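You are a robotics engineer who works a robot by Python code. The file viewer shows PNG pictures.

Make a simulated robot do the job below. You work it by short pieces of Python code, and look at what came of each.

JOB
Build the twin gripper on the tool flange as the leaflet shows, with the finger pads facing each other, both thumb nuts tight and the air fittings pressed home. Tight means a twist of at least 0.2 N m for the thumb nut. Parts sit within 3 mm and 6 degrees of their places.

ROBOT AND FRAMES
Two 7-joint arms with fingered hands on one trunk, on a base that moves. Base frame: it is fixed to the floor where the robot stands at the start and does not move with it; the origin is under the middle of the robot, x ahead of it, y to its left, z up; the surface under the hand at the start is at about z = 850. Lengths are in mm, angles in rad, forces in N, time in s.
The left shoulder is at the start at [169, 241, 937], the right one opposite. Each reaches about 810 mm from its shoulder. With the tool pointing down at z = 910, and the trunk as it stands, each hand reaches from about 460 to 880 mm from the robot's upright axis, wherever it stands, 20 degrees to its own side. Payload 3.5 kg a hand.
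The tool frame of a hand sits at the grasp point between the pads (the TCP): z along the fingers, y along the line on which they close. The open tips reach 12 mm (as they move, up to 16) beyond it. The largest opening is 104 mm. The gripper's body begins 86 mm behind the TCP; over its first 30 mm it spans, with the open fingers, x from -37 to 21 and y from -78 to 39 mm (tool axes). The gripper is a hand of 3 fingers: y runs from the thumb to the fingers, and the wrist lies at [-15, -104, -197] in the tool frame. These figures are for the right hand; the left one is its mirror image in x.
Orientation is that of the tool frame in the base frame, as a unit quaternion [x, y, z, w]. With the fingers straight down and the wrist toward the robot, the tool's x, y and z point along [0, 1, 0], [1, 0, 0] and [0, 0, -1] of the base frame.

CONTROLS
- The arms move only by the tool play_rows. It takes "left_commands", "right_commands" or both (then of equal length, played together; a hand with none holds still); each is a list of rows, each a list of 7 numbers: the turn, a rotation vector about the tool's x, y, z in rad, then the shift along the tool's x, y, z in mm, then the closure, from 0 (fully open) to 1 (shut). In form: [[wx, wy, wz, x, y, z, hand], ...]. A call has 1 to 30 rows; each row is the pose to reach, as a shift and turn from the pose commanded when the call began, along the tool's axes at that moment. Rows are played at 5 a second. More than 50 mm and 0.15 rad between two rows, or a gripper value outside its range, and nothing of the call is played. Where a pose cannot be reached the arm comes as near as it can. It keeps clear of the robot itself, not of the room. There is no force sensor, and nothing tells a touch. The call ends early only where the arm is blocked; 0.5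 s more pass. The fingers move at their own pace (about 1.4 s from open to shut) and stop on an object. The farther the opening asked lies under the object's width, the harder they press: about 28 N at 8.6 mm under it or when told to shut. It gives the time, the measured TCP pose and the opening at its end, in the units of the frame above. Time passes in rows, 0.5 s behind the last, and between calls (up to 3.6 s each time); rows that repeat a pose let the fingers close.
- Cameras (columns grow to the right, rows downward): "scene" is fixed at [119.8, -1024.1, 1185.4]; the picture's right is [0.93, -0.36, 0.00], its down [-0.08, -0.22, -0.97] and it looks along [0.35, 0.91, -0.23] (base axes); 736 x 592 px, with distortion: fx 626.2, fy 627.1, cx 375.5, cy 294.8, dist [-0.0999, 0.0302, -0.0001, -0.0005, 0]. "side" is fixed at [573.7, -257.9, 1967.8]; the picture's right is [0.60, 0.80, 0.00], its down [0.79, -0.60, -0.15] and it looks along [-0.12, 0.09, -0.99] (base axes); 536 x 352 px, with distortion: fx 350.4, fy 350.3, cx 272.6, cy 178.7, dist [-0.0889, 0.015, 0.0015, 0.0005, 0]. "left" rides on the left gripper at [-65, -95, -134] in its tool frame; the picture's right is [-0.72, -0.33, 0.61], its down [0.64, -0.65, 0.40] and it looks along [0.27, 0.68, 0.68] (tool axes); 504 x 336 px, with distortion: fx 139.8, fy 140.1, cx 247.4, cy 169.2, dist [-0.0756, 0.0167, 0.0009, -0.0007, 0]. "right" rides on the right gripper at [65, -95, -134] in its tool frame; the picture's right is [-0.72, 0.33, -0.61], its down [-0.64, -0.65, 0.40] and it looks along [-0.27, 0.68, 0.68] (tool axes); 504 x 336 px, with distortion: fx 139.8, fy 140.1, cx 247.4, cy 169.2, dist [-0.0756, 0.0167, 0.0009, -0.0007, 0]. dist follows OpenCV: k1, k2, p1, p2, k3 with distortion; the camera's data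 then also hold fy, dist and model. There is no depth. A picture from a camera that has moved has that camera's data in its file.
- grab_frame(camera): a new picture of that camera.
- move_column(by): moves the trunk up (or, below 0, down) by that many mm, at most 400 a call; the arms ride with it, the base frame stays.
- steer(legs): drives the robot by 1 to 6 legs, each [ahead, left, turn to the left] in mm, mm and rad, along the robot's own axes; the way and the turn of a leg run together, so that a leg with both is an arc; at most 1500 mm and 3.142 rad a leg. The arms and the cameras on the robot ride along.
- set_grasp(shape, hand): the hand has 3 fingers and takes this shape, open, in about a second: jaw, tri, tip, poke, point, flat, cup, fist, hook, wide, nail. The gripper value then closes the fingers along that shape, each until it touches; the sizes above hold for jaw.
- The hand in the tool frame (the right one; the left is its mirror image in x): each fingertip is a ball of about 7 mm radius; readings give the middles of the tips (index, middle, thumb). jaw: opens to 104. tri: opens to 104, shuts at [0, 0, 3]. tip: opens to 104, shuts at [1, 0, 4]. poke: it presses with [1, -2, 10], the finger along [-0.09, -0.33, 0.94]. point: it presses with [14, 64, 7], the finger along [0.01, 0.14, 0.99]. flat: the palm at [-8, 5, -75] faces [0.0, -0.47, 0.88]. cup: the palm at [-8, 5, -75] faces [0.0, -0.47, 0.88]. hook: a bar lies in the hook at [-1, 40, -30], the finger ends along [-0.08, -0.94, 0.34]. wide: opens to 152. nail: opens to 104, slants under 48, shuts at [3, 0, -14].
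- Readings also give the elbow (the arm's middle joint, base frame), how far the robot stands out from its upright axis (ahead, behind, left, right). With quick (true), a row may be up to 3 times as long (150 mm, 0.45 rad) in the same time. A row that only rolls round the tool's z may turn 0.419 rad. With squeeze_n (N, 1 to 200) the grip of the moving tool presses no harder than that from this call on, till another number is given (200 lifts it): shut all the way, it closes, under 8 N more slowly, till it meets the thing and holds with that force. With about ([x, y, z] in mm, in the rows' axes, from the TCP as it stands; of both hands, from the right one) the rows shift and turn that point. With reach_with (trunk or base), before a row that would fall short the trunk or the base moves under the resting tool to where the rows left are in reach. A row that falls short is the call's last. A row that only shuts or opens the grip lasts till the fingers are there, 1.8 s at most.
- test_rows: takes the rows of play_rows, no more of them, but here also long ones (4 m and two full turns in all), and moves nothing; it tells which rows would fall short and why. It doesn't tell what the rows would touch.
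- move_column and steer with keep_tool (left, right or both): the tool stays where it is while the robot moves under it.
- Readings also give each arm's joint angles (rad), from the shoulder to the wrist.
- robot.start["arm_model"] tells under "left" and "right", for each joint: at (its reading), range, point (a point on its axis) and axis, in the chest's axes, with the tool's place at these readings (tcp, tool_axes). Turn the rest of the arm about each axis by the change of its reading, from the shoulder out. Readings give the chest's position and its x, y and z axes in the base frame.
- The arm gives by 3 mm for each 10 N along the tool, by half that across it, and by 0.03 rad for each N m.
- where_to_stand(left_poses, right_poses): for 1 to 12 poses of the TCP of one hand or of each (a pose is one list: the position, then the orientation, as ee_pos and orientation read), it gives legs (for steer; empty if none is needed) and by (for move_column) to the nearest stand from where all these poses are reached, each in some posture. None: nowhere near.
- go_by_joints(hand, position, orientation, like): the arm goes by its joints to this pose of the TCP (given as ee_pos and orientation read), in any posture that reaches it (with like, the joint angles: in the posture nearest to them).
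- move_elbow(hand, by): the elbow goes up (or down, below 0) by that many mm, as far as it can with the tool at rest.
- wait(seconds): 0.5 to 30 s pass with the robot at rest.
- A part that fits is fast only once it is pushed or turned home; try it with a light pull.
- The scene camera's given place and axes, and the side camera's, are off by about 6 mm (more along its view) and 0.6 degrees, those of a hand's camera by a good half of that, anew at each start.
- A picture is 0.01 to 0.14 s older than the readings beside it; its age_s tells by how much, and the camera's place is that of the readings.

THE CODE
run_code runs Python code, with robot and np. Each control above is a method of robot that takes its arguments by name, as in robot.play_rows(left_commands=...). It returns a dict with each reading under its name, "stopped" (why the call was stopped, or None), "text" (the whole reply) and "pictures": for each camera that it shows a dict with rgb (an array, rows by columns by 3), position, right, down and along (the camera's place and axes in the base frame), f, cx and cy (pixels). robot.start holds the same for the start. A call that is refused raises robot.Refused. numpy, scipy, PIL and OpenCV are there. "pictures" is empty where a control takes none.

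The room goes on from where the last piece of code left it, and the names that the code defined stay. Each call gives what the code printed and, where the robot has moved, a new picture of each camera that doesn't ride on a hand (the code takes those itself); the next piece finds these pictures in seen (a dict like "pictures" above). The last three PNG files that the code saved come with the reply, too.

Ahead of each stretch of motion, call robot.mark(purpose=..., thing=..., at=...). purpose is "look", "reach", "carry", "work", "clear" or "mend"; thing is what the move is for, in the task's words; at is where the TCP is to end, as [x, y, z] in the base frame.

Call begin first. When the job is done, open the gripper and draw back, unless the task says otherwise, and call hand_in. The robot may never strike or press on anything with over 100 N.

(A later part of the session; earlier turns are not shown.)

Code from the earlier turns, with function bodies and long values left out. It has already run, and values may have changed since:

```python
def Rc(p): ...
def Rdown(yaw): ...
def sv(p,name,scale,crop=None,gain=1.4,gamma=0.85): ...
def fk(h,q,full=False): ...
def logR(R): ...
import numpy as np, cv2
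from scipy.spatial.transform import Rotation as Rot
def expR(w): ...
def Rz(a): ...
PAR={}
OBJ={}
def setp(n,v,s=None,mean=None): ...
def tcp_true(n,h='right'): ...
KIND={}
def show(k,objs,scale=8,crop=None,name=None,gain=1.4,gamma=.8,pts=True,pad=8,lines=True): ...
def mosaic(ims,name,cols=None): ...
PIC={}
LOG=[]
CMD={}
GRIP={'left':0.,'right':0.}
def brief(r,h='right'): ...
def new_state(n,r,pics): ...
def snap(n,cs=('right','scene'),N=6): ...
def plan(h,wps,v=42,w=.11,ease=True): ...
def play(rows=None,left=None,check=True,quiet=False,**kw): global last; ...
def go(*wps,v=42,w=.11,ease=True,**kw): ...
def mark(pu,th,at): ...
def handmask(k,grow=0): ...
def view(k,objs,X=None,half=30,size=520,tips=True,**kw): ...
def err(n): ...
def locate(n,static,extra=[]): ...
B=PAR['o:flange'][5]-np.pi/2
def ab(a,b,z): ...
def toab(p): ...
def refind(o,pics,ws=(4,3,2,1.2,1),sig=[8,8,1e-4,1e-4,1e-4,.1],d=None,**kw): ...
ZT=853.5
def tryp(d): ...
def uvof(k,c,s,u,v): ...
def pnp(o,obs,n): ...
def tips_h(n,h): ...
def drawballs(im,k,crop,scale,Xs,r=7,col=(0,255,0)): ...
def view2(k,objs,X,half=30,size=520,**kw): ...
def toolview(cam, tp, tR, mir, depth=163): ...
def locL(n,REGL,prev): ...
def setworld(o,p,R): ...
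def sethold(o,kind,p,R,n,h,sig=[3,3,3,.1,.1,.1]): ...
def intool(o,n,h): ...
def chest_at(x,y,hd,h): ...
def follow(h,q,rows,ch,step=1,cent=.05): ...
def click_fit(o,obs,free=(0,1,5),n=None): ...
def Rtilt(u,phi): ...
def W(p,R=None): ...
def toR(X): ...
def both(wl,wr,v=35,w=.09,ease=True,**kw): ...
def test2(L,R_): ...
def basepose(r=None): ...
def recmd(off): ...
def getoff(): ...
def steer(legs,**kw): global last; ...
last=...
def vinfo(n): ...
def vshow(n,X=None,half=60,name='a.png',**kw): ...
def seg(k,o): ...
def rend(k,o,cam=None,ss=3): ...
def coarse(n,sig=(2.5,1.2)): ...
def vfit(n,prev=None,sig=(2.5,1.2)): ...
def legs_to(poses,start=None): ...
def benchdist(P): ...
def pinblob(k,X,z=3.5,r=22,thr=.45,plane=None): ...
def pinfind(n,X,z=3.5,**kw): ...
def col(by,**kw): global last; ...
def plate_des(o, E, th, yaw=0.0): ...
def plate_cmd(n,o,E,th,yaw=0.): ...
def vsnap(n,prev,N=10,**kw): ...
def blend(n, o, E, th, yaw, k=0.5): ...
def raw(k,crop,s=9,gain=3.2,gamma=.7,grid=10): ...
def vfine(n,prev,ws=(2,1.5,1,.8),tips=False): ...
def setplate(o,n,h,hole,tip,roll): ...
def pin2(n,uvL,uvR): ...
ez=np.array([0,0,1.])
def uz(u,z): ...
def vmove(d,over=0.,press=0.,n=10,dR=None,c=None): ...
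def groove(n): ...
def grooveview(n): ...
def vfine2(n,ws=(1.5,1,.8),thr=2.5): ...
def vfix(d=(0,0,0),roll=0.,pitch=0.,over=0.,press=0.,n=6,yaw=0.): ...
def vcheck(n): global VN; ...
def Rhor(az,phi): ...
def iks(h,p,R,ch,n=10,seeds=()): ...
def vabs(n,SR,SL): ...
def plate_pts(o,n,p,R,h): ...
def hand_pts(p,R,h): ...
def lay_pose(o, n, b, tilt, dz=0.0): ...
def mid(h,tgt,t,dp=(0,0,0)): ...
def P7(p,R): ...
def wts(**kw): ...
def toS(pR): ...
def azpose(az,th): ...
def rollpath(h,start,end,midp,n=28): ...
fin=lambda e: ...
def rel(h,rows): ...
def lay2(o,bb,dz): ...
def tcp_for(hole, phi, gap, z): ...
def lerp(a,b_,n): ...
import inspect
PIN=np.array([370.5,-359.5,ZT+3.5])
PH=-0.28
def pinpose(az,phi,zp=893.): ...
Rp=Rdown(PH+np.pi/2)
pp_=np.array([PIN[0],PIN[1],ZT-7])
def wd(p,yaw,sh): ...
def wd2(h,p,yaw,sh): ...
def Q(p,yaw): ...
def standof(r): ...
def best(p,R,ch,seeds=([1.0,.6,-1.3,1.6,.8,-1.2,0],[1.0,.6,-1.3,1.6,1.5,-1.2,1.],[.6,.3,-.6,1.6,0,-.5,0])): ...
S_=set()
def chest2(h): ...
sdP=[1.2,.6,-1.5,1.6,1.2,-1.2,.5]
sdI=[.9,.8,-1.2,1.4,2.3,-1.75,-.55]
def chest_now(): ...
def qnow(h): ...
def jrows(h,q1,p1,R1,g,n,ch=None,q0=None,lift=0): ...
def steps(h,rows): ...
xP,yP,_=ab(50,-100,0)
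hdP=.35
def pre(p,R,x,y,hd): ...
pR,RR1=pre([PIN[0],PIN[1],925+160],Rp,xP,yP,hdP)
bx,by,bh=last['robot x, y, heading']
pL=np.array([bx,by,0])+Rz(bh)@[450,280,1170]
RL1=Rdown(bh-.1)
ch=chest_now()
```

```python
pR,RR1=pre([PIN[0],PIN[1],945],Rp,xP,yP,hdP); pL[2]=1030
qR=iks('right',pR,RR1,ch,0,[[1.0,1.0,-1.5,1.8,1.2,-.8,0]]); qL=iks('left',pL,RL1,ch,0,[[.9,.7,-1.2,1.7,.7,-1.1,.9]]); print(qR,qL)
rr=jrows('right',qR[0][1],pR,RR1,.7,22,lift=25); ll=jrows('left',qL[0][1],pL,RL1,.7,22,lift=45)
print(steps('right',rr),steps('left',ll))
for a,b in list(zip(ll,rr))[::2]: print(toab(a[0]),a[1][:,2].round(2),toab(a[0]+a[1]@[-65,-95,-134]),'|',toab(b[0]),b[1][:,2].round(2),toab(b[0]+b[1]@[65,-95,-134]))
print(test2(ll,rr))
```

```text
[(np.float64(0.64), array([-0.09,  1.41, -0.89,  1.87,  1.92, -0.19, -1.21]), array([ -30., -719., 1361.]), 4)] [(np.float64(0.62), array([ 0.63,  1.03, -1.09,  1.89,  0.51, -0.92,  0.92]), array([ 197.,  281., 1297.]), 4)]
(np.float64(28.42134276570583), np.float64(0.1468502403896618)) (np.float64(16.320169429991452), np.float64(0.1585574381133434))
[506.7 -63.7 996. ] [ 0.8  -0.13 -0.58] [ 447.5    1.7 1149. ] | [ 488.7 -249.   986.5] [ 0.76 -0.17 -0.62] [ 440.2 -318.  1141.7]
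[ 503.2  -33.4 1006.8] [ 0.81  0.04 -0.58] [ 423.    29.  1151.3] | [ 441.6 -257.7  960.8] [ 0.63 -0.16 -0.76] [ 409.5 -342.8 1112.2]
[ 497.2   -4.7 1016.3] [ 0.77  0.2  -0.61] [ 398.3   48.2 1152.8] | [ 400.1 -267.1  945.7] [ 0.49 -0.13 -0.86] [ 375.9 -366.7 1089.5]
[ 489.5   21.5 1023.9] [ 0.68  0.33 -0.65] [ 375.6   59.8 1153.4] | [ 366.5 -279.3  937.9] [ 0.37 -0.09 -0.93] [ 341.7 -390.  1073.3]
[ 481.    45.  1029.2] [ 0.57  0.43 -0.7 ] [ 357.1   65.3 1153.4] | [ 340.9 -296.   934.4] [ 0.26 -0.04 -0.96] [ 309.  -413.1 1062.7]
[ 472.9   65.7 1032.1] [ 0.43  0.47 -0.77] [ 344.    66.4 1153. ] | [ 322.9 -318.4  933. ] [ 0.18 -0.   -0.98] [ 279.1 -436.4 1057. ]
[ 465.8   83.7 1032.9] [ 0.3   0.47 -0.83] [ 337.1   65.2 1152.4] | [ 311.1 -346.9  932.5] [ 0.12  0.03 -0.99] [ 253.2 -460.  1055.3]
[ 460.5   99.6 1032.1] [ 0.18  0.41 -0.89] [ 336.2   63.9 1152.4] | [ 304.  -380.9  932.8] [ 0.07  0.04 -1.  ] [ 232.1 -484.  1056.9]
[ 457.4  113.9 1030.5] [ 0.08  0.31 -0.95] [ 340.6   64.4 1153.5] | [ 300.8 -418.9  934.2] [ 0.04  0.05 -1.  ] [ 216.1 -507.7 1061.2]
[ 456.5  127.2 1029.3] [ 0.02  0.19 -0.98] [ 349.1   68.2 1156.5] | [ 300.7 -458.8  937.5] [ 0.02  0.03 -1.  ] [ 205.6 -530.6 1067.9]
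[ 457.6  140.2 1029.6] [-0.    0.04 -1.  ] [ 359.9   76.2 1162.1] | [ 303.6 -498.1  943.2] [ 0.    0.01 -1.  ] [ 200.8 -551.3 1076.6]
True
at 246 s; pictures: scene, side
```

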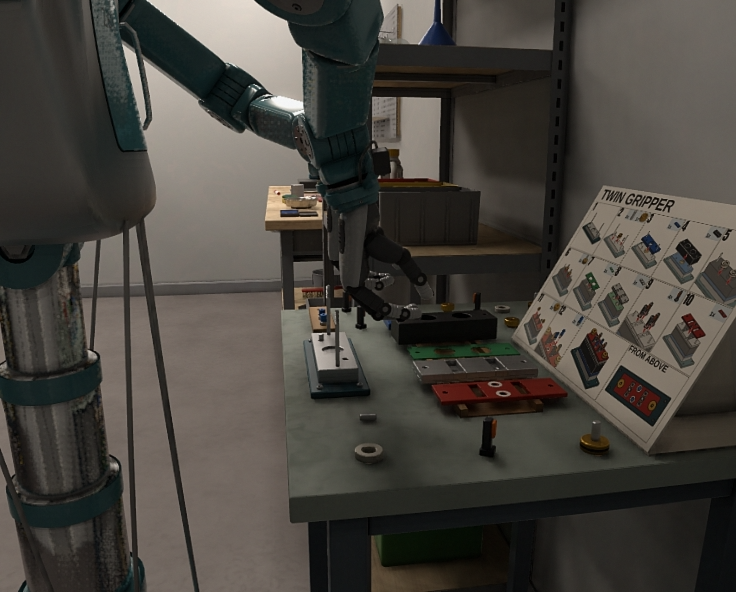

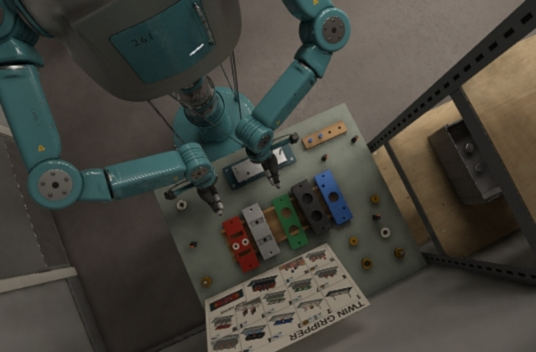

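```python
rr=jrows('right',qR[0][1],pR,RR1,.89,24,lift=30); ll=jrows('left',qL[0][1],pL,RL1,.89,24,lift=45)
print(steps('right',rr),steps('left',ll))
mark('mend','dowel pin (lying on the bench after it fell)',[PIN[0],PIN[1],945])
play(rr,left=ll,check=False); brief(last,'left')
legs,path=legs_to([(xP,yP,hdP)]); print(legs)
steer(legs)
```

```text
(np.float64(25.800005849997294), np.float64(0.13431209213293008)) (np.float64(14.918512453632712), np.float64(0.14481119365760728))
t=251.2 stop=None pos=[ 191.6 -563.3  942. ] yaw=0.819 tilt=[ 0.002 -0.001] gap=12.0 tips=[[8.3, 13.0, 3.7], [-9.3, 13.1, 4.7], [-0.2, -12.7, 3.2]]
  q=[0.367, 1.428, -1.4, 1.859, 2.218, -0.126, -1.457] elbow=[-10.2, -721.0, 1368.5] chest=[5.2, -184.8, 1434.2] base=[-2.1, -181.5, -0.12]
  read-cmd=[ 1.7 -2.6 -3. ] rot=[-0.001 -0.002 -0.002]
  TEXT: left joints allow a turn about the tool's z of: [3.316, -3.491] | right joints allow a turn about the tool's z of: [1.222, -3.84]
t=251.2 stop=None pos=[ 476.5   45.3 1028.5] yaw=-0.221 tilt=[-0.006 -0.015] gap=12.3 tips=[[-8.6, 12.6, 4.0], [8.2, 12.9, 4.2], [-0.1, -14.3, 3.2]]
  q=[0.166, 0.693, -0.353, 1.887, 0.482, -1.131, 0.414] elbow=[135.5, 227.1, 1202.3] chest=[5.2, -184.8, 1434.2] base=[-2.1, -181.5, -0.12]
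  read-cmd=[-1.7  2.7 -1.5] rot=[-0.015  0.006 -0.001]
  TEXT: left joints allow a turn about the tool's z of: [3.316, -3.491] | right joints allow a turn about the tool's z of: [1.222, -3.84]
[[np.float64(38.156178995210574), np.float64(69.95003268841612), np.float64(0.47209766203777104)]]
t=253.0 stop=None pos=[ 372.7 -362.2  942.3] yaw=1.288 tilt=[ 0.004 -0.001] gap=12.0 tips=[[8.3, 13.0, 3.7], [-9.3, 13.1, 4.7], [-0.2, -12.7, 3.2]]
  q=[0.374, 1.428, -1.405, 1.862, 2.21, -0.124, -1.447] elbow=[265.6, -596.2, 1370.5] chest=[34.1, -111.0, 1434.9] base=[28.6, -114.3, 0.346]
  read-cmd=[ 2.7 -1.5 -3. ] rot=[ 0.    -0.002 -0.002]
t=253.0 stop=None pos=[ 348.5  309.6 1028.7] yaw=0.247 tilt=[ 0.    -0.013] gap=12.3 tips=[[-8.6, 12.6, 4.0], [8.2, 12.9, 4.2], [-0.1, -14.3, 3.2]]
  q=[0.168, 0.695, -0.353, 1.887, 0.483, -1.133, 0.412] elbow=[-33.2, 321.6, 1201.1] chest=[34.1, -111.0, 1434.9] base=[28.6, -114.3, 0.346]
  read-cmd=[-2.7  1.6 -1.5] rot=[-0.016 -0.002 -0.001]
[500.0, 240.0, 501.0, 598.0]
at 253 s; pictures: scene, side
```

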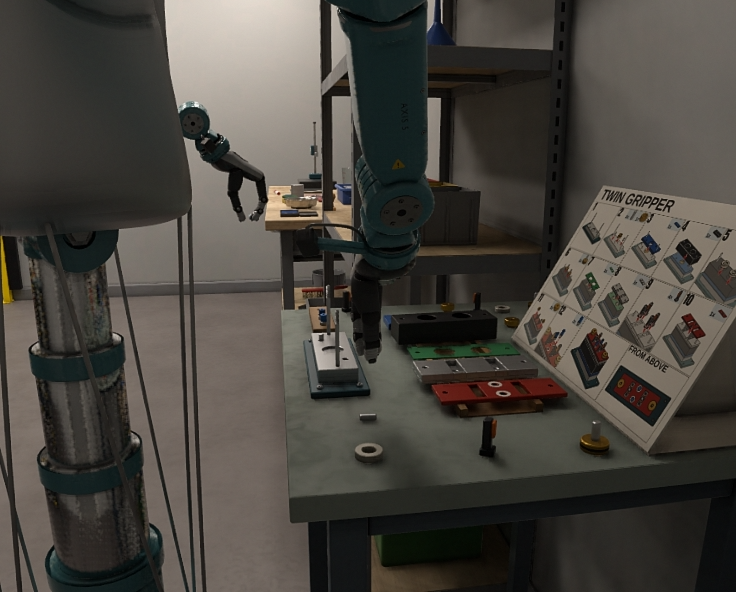

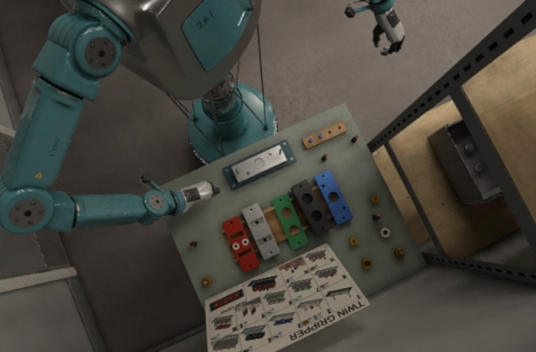

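```python
col(-160,keep_tool='both')
last=robot.set_grasp(shape='nail',hand='right'); GRIP['right']=0; brief(last)
def gripat(X,R,loc): return np.array(X)-R@np.array(loc,float)
uP=np.array([np.cos(PH),np.sin(PH),0])
GP=PIN-5*uP   # pinch point, 5 mm from the middle toward the near end
tgt=gripat([GP[0],GP[1],ZT+25],Rp,[2.7,0,-7])
print(tgt)
go((tgt-[3,-1.5,0],Rp,.80,14),squeeze_n=200)
snap('73',('right','scene','side'))
mosaic([sv(PIC['73R'],None,3.5,(60,20,400,320))],'a.png')
```

```text
dz -160.30000000000018 [-368.0, 386.0]
t=256.0 stop=None pos=[ 372.5 -361.5  943.9] yaw=1.290 tilt=[ 0.006 -0.003] gap=12.0 tips=[[8.3, 13.0, 3.7], [-9.3, 13.1, 4.7], [-0.2, -12.7, 3.2]]
  q=[0.651, 1.915, -1.384, 2.339, 1.99, -0.278, -1.049] elbow=[222.9, -611.6, 1336.5] chest=[56.3, -101.3, 1274.6] base=[28.7, -114.0, 0.346]
  read-cmd=[ 2.5 -0.8 -1.4] rot=[-0.002 -0.004  0.   ]
t=256.0 stop=None pos=[ 348.5  310.8 1028. ] yaw=0.247 tilt=[ 0.    -0.013] gap=12.3 tips=[[-8.6, 12.6, 4.0], [8.2, 12.9, 4.2], [-0.1, -14.3, 3.2]]
  q=[0.435, 0.819, -0.211, 2.227, 0.74, -1.597, 0.524] elbow=[12.4, 365.6, 1083.0] chest=[56.3, -101.3, 1274.6] base=[28.7, -114.0, 0.346]
  read-cmd=[-2.7  2.8 -2.2] rot=[-0.016 -0.002 -0.001]
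[500.0, 240.0, 534.0, 597.0]
t=256.9 stop=None pos=[ 372.1 -361.4  943.3] yaw=1.290 tilt=[ 0.006 -0.003] gap=96.8 tips=[[-0.2, 57.9, 1.5], [-9.2, -5.1, -44.3], [0.2, -58.1, 1.8]]
  q=[0.651, 1.913, -1.386, 2.337, 1.99, -0.278, -1.049] elbow=[224.4, -610.1, 1338.2] chest=[56.1, -101.4, 1274.6] base=[28.7, -114.0, 0.346]
  read-cmd=[ 2.1 -0.7 -2. ] rot=[-0.002 -0.004  0.   ]
[ 368.29  -358.864  871.5  ]
t=259.0 stop=None pos=[ 368.2 -356.4  869.4] yaw=1.290 tilt=[ 0.004 -0.001] gap=23.3 tips=[[2.0, 17.8, -14.3], [-8.7, -4.0, -46.9], [1.6, -20.2, -14.7]]
  q=[0.531, 1.707, -1.449, 2.185, 1.836, -0.131, -1.012] elbow=[256.9, -604.6, 1286.7] chest=[56.1, -101.4, 1274.6] base=[28.7, -114.0, 0.346]
  read-cmd=[ 2.9  1.  -2.1] rot=[-0.001 -0.004 -0.001]
  TEXT: right joints allow a turn about the tool's z of: [0.0, -3.84]
state 73 est-cmd [ 3.4  -0.11 -2.4 ] [-0.001 -0.005 -0.001]
at 259 s; pictures: scene, side, a.png
```

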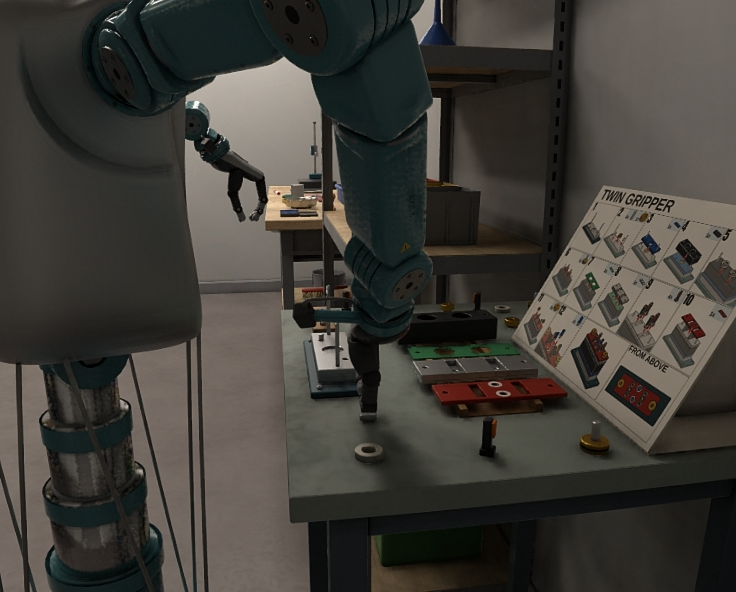

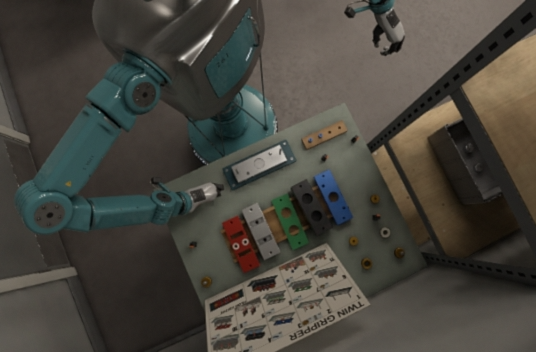

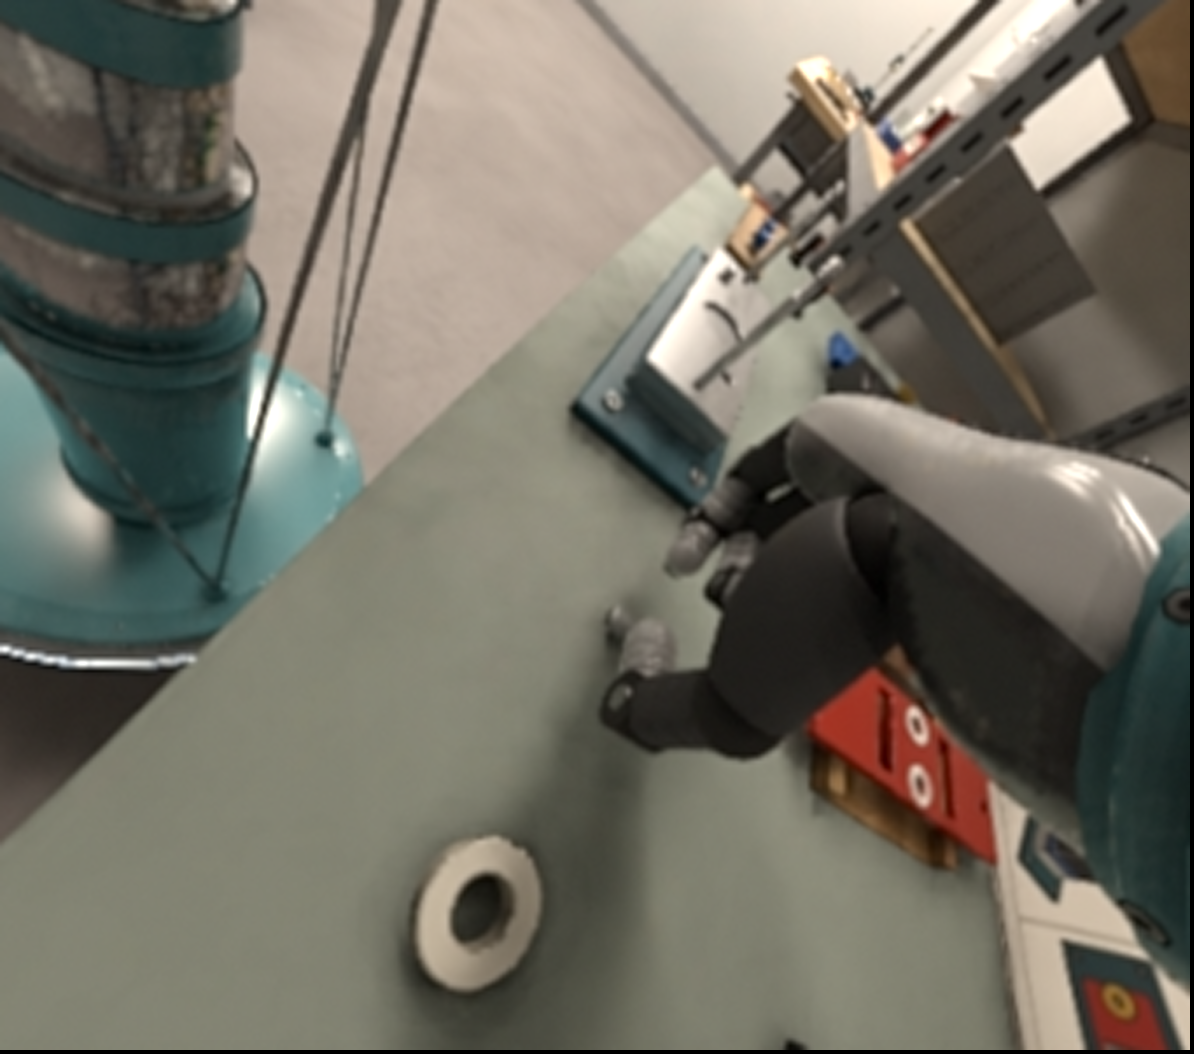

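```python
refind('wrR',['72R','71R','72S'],ws=(1.5,1.2,1),sig=[3,3,1e-4,1e-4,1e-4,1e-4],sel=None)
setp('n:73:right',np.zeros(6),[3,3,3,.003,.003,.003])
locate('73',{'flange':{'sel':'t-x|t\\+y|Bt-x|Bt\\+y|Bb-x|s.s'},'wrR':{},'red':{'sel':'t-y|p|s'}})
Rl=np.array([uP,np.cross(ez,uP),ez]).T@expR([0,np.pi/2,0])
OBJ['lp']=dict(kind='pin',held=None); setworld('lp',PIN+Rl[:,2]*10,Rl)
print(KIND['pin'][0](np.array([50,0,50.])).keys(), KIND['red'][0](np.array([50,0,50.])).keys(), KIND['flange'][0](np.array([50,0,50.])).keys())
mosaic([show('73R',['flange','wrR','red','lp'],4,crop=(160,70,360,320)),view('73R',['lp'],PIN,22,600)],'a.png')
mosaic([view('73S',['lp'],PIN,25,600),view('73S',[],PIN,25,600,tips=False),view('72R',['lp'],PIN,15,600,tips=False)],'b.png')
```

```text
wrR [ 339.302 -445.898  861.883    0.       0.       0.   ] [ 426.4 -363.5  861.9] [0.06 0.06 0.   0.   0.   0.  ]
true 73 [ 369.23 -356.53  867.56] true-cmd [ 3.94  0.83 -3.94] [-0.006 -0.009 -0.002] n [ 0.55  0.94 -1.54] sd [0.08 0.06 0.14]
dict_keys(['us1', 'us2', 'utn', 'utf', 'ls1', 'ls2', 'lbn']) dict_keys(['t+y', 't-x', 't-y', 't+x', 'h+', 'h-', 'sA+y', 'sA-x', 'sA-y', 'sA+x', 'sB+y', 'sB-x', 'sB-y', 'sB+x', 'po+', 'pi+', 'po-', 'pi-']) dict_keys(['t+y', 't-x', 't-y', 't+x', 'c', 'd+', 'd-', 'sLs1', 'sLs2', 'sLtn', 'sLtf', 'sRs1', 'sRs2', 'sRtn', 'sRtf', 'Bt+y', 'Bt-x', 'Bt-y', 'Bt+x'])
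at 259 s; pictures: a.png, b.png
```

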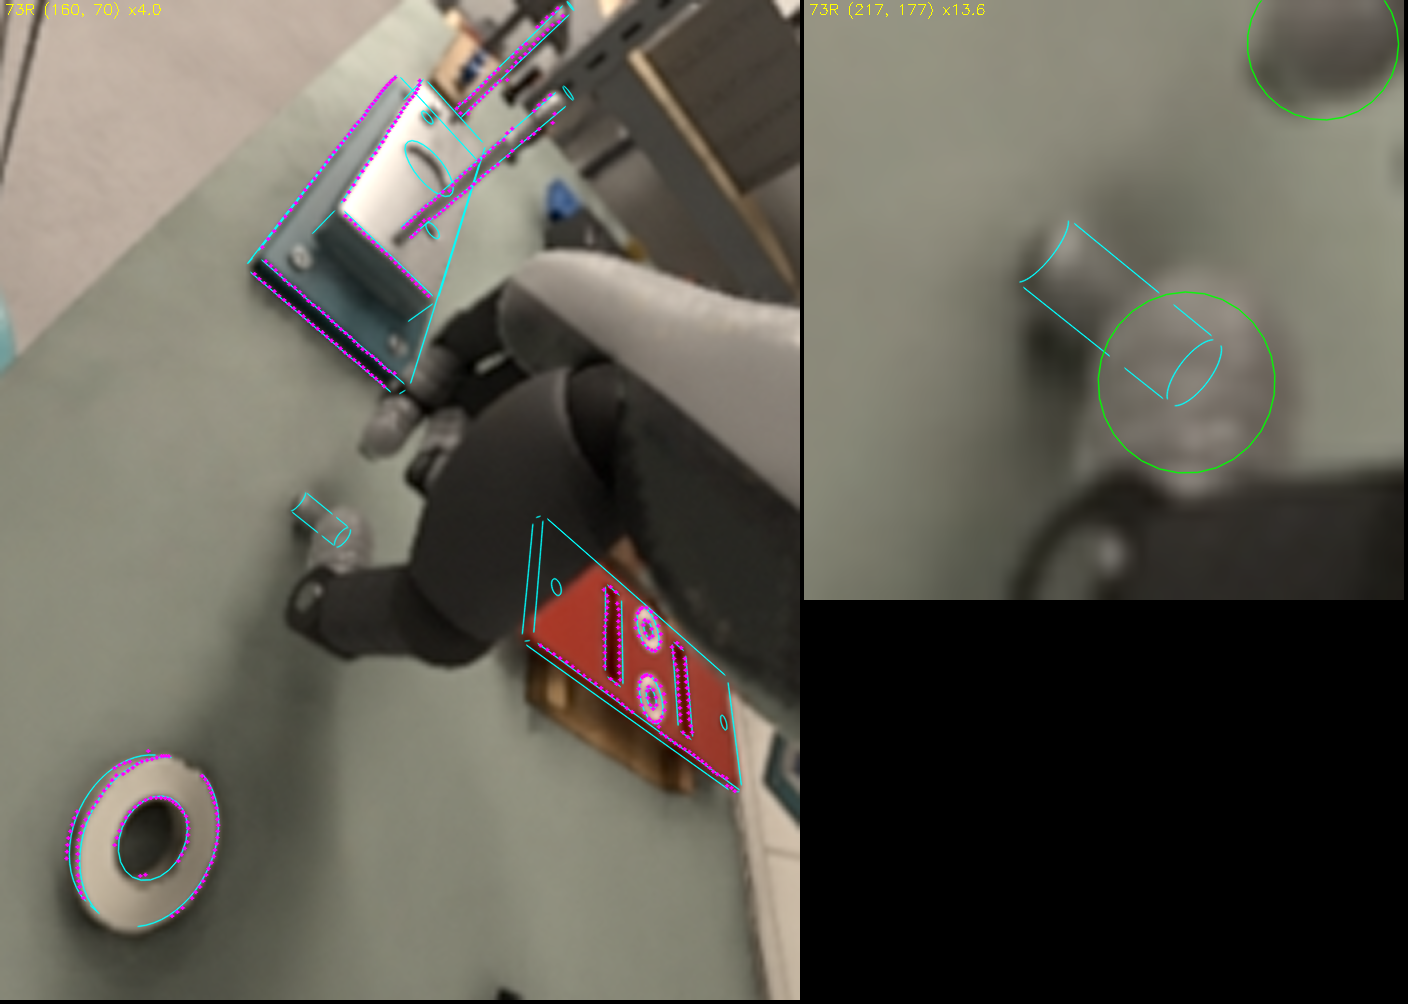

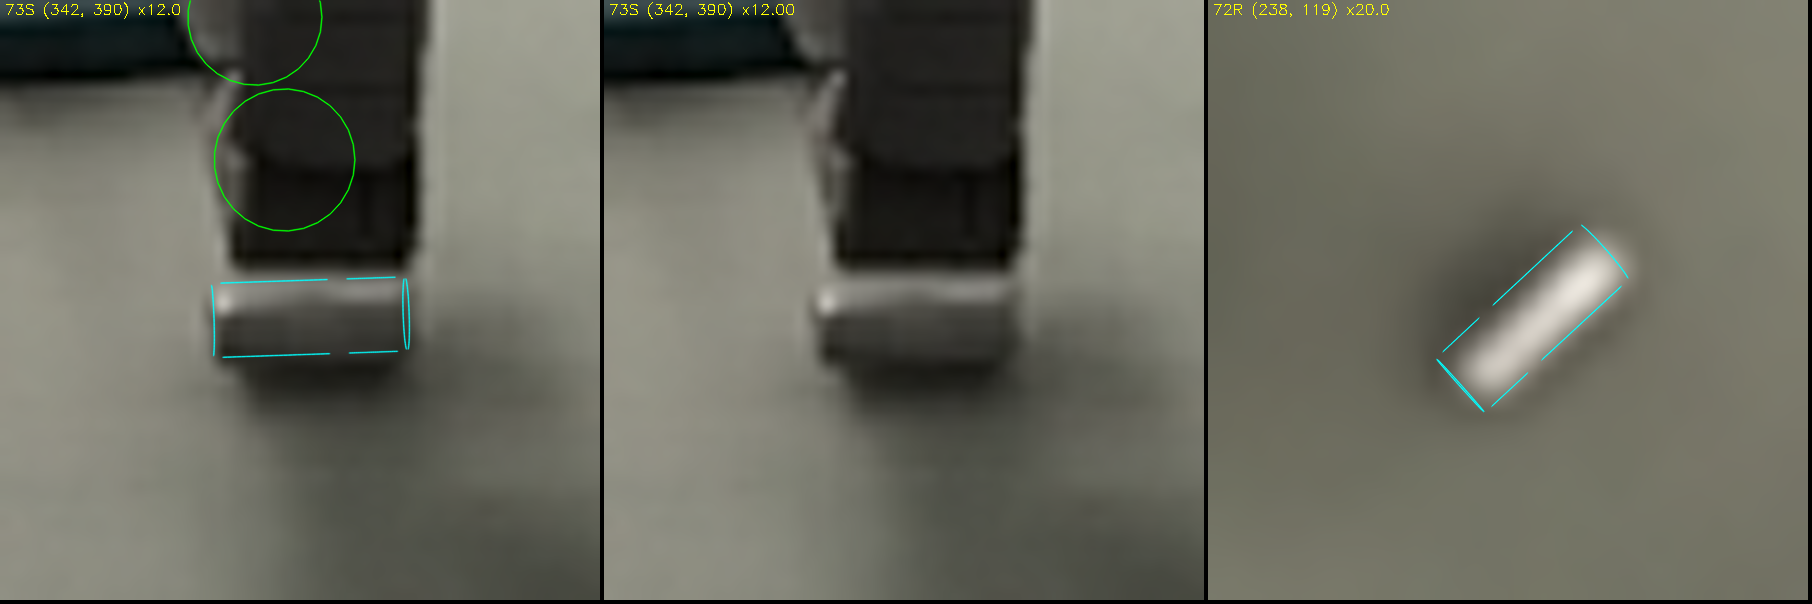

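```python
e=err('73'); tp,tR=tcp_true('73'); dR=Rp@tR.T
Rc_=dR@CMD['right'][1]
tgt=gripat([GP[0],GP[1],ZT],Rp,[2.6,-.8,-7.3])-e; print(tgt,CMD['right'][0])
mark('reach','dowel pin',tgt+e)
play([(tgt+[0,0,13],Rc_,.835),(tgt+[0,0,6],Rc_,.835),(tgt+[0,0,2],Rc_,.835),(tgt,Rc_,.835)])
snap('74',('right','scene'))
PAR['n:74:right'][:]=PAR['n:73:right']; setp('n:74:right',PAR['n:73:right'],[1.5,1.5,1.5,.003,.003,.003])
PREG={'flange':{'sel':'t-x|t\\+y|Bt-x|Bt\\+y|Bb-x|s.s'},'wrR':{},'red':{'sel':'t-y|p|s'}}
locate('74',PREG)
mosaic([view('74R',['lp'],PIN,22,600),view('74R',[],PIN,22,600,tips=False),view('74S',['lp'],PIN,25,600)],'b.png')
```

```text
[ 364.471 -358.898  850.14 ] [ 365.29  -357.364  871.5  ]
t=260.2 stop=None pos=[ 366.8 -359.8  847. ] yaw=1.290 tilt=[-0.004  0.001] gap=16.9 tips=[[2.2, 16.1, -13.3], [-9.7, -2.7, -46.8], [1.5, -17.0, -15.3]]
  q=[0.56, 1.648, -1.513, 2.119, 1.967, -0.113, -1.164] elbow=[261.8, -604.7, 1270.0] chest=[56.1, -101.4, 1274.6] base=[28.7, -114.0, 0.346]
  read-cmd=[ 2.3 -0.9 -3.1] rot=[-0.005 -0.005 -0.003]
  TEXT: right joints allow a turn about the tool's z of: [0.0, -3.84]
state 74 est-cmd [ 3.22 -0.76 -3.55] [-0.004 -0.006 -0.004]
true 74 [ 368.55 -358.15  846.01] true-cmd [ 4.08  0.74 -4.13] [-0.008 -0.007 -0.004] n [ 0.86  1.51 -0.58] sd [0.09 0.05 0.12]
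at 260 s; pictures: scene, side, b.png
```

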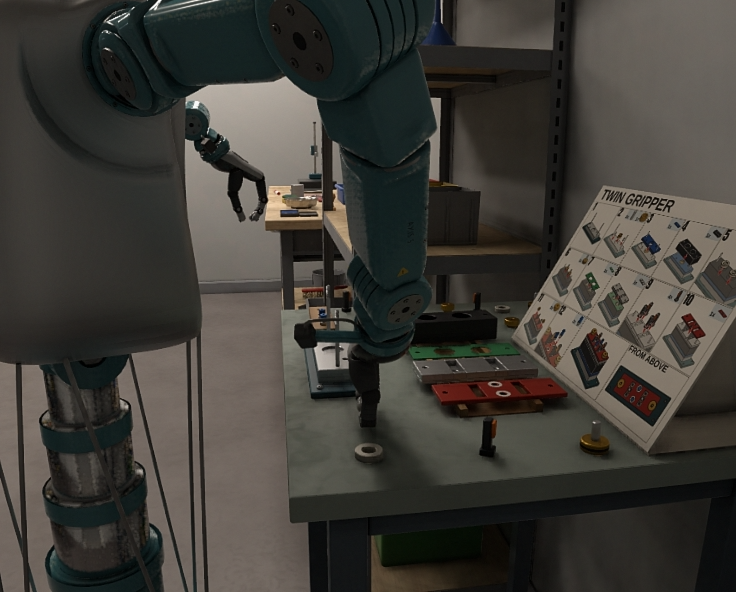

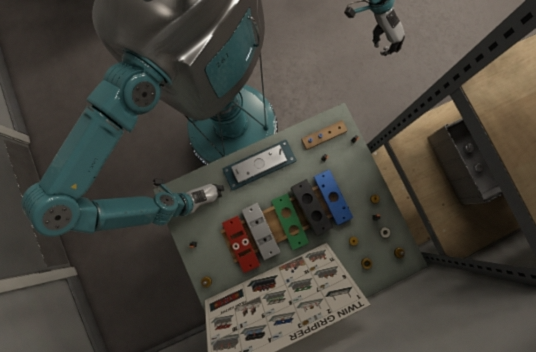

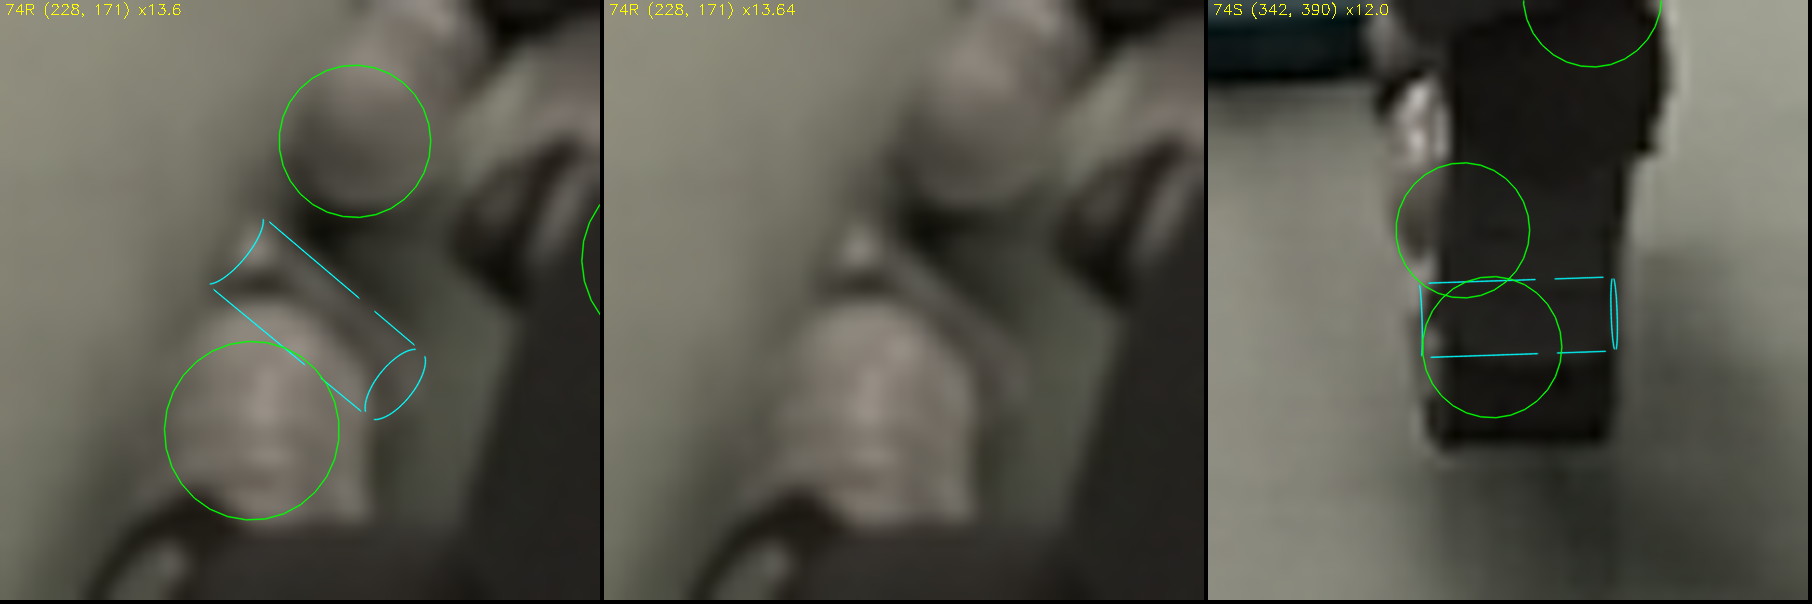

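```python
play([(CMD['right'][0]+[-.3,0,-3],Rc_,.835)])
snap('75',('right','scene'))
setp('n:75:right',PAR['n:74:right'],[1.5,1.5,1.5,.003,.003,.003]); locate('75',PREG)
mosaic([view('75R',['lp'],PIN,22,600),view('75R',[],PIN,22,600,tips=False),view('75S',['lp'],PIN,25,600)],'b.png')
```

```text
t=260.7 stop=None pos=[ 367.6 -359.8  843.6] yaw=1.292 tilt=[-0.002  0.   ] gap=16.9 tips=[[2.2, 16.1, -13.3], [-9.7, -2.7, -46.8], [1.5, -17.0, -15.3]]
  q=[0.562, 1.639, -1.52, 2.11, 1.976, -0.11, -1.178] elbow=[262.0, -604.4, 1268.6] chest=[56.2, -101.4, 1274.6] base=[28.7, -114.0, 0.346]
  read-cmd=[ 3.4 -0.9 -3.5] rot=[-0.005 -0.007 -0.001]
  TEXT: right joints allow a turn about the tool's z of: [0.0, -3.84]
state 75 est-cmd [ 3.15 -0.87 -2.9 ] [-0.004 -0.006 -0.002]
true 75 [ 368.85 -358.08  842.49] true-cmd [ 4.68  0.82 -4.65] [-0.005 -0.01  -0.002] n [ 1.53  1.69 -1.74] sd [0.08 0.05 0.1 ]
at 261 s; pictures: scene, side, b.png
```

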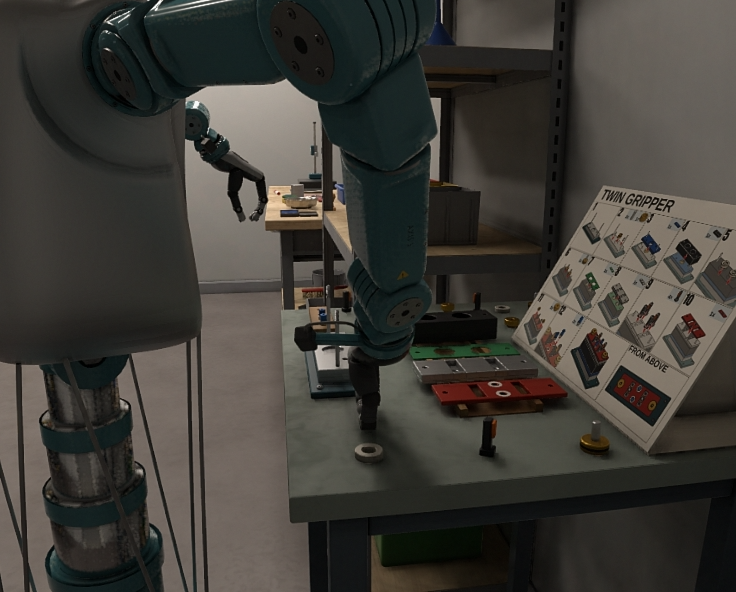

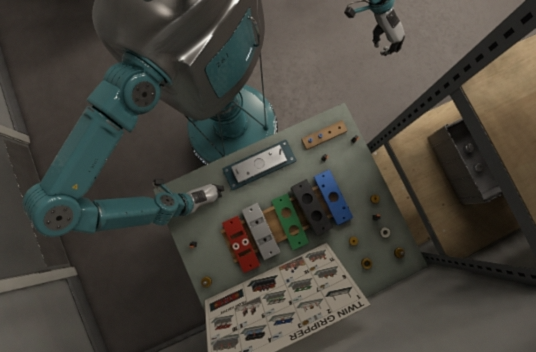

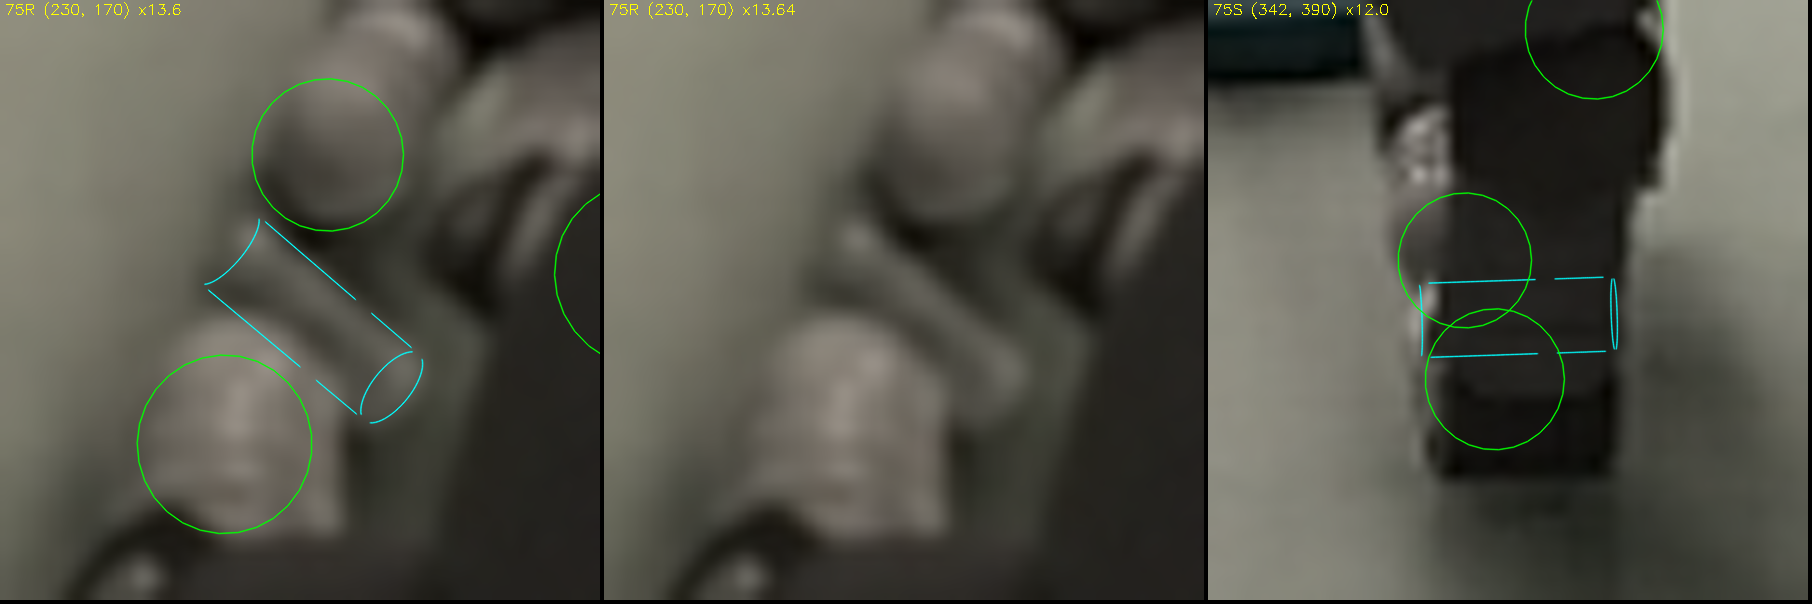

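```python
play([(CMD['right'][0]+[-.7,0,-2],Rc_,.835)])
snap('76',('right','scene'))
setp('n:76:right',PAR['n:75:right'],[1.5,1.5,1.5,.003,.003,.003]); locate('76',PREG)
mosaic([view('76R',['lp'],PIN,22,600),view('76R',[],PIN,22,600,tips=False),view('76S',['lp'],PIN,25,600)],'b.png')
```

```text
t=261.2 stop=None pos=[ 366.7 -358.9  842.9] yaw=1.292 tilt=[-0.002  0.002] gap=17.2 tips=[[2.9, 16.9, -14.4], [-9.7, -2.7, -46.8], [1.5, -17.0, -15.3]]
  q=[0.559, 1.635, -1.522, 2.108, 1.976, -0.106, -1.178] elbow=[266.6, -602.9, 1264.4] chest=[56.1, -101.3, 1274.6] base=[28.7, -114.0, 0.346]
  read-cmd=[ 3.2 -0.  -2.2] rot=[-0.003 -0.007 -0.001]
  TEXT: right joints allow a turn about the tool's z of: [0.0, -3.84]
state 76 est-cmd [ 4.22  0.07 -2.06] [-0.003 -0.007 -0.003]
true 76 [ 368.64 -357.3   841.16] true-cmd [ 5.17  1.59 -3.98] [-0.001 -0.011 -0.001] n [ 0.95  1.52 -1.92] sd [0.08 0.04 0.09]
at 261 s; pictures: scene, side, b.png
```

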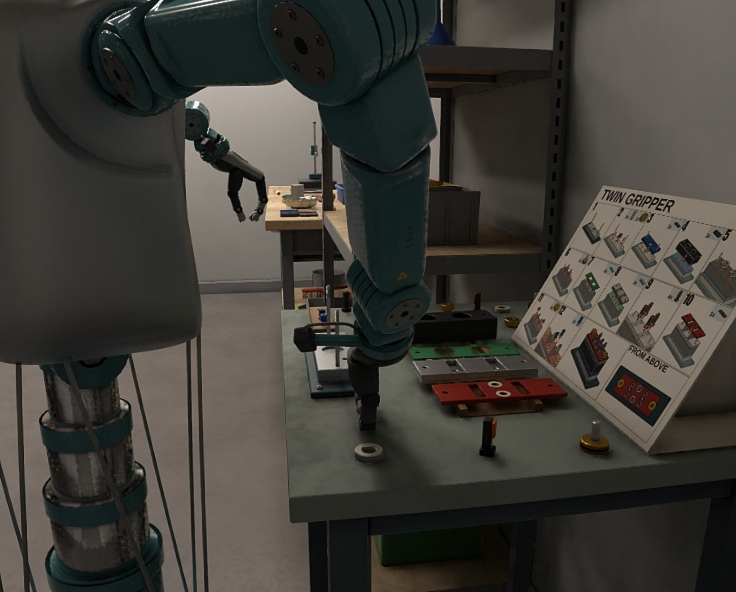

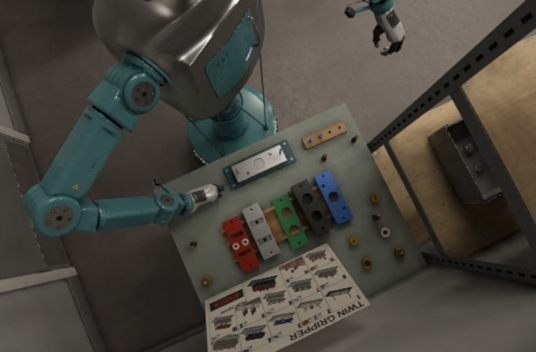

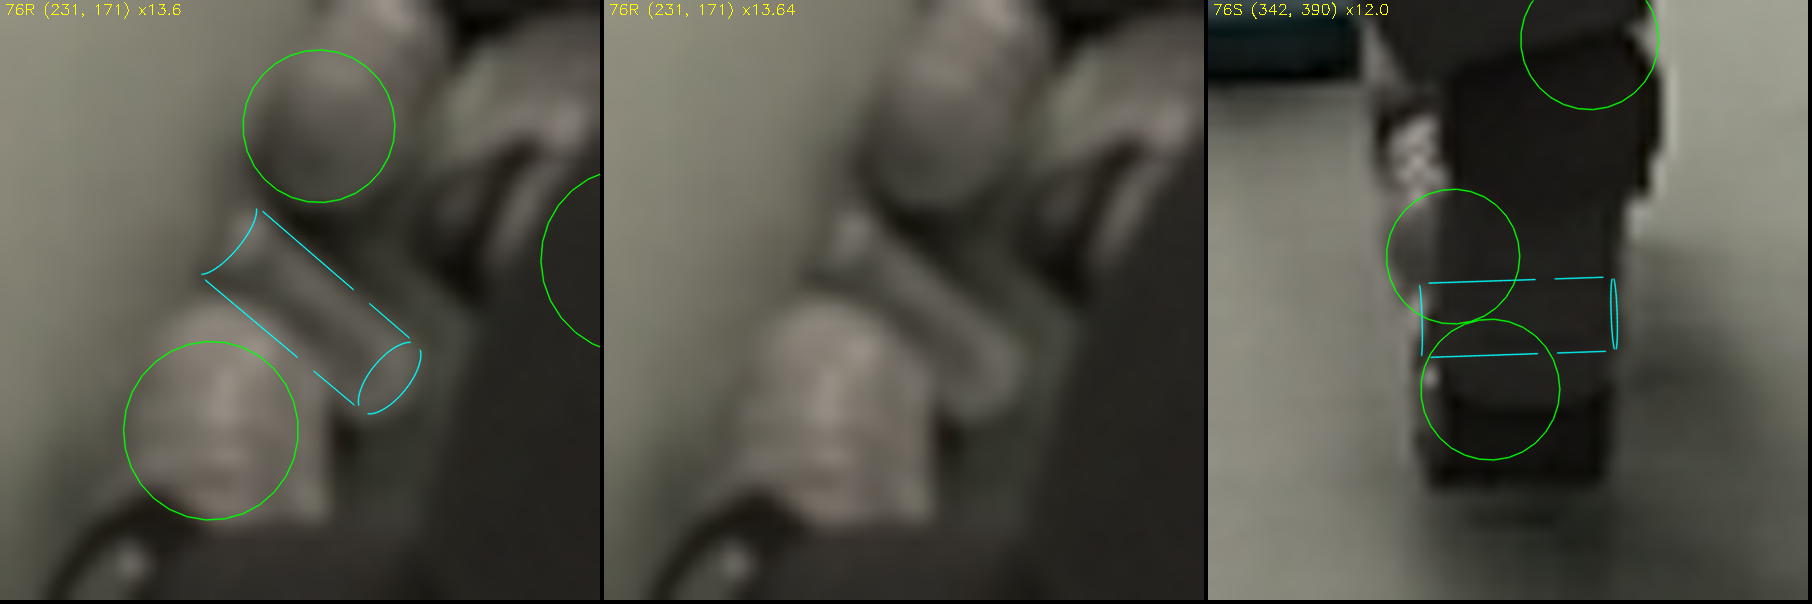

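```python
p0=CMD['right'][0].copy()
play([(p0,Rc_,1.0)],check=False,squeeze_n=5)
print(last['right_finger_gap'])
mark('carry','dowel pin',p0+[0,0,40])
play([(p0+[0,0,z],Rc_,1.0) for z in (5,13,21,29)],check=False)
snap('77',('right','scene'))
setp('n:77:right',PAR['n:76:right'],[1.5,1.5,1.5,.003,.003,.003]); locate('77',PREG)
X=tcp_true('77')[0]+[0,0,14]
mosaic([view('77R',[],X,22,600),view('77R',[],X,22,600,tips=False),view('77S',[],X-[0,0,10],30,600)],'b.png')
```

```text
t=261.9 stop=None pos=[ 366.3 -358.4  843.1] yaw=1.292 tilt=[-0.004  0.003] gap=9.3 tips=[[3.4, 9.3, -14.1], [-9.7, -2.7, -46.8], [2.5, -11.4, -15.5]]
  q=[0.559, 1.635, -1.522, 2.11, 1.976, -0.106, -1.178] elbow=[267.9, -604.0, 1264.6] chest=[56.0, -101.2, 1274.6] base=[28.7, -114.0, 0.346]
  read-cmd=[ 2.8  0.5 -2. ] rot=[-0.003 -0.005 -0.001]
  TEXT: right joints allow a turn about the tool's z of: [0.0, -3.84]
9.3
t=263.2 stop=None pos=[ 366.8 -361.1  871.1] yaw=1.292 tilt=[-0.002  0.   ] gap=3.1 tips=[[4.1, 6.7, -14.3], [-9.1, -3.0, -54.2], [2.6, -10.4, -15.7]]
  q=[0.555, 1.719, -1.47, 2.189, 1.916, -0.141, -1.087] elbow=[253.5, -607.7, 1289.4] chest=[56.2, -101.4, 1274.6] base=[28.7, -114.0, 0.346]
  read-cmd=[ 3.3 -2.2 -3. ] rot=[-0.005 -0.007 -0.001]
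  TEXT: right joints allow a turn about the tool's z of: [0.0, -3.84]
state 77 est-cmd [ 3.86 -1.   -2.91] [-0.004 -0.006 -0.002]
true 77 [ 367.35 -358.07  869.44] true-cmd [ 3.88  0.83 -4.7 ] [-0.003 -0.012 -0.002] n [ 0.02  1.83 -1.79] sd [0.07 0.05 0.14]
at 263 s; pictures: scene, side, b.png
```

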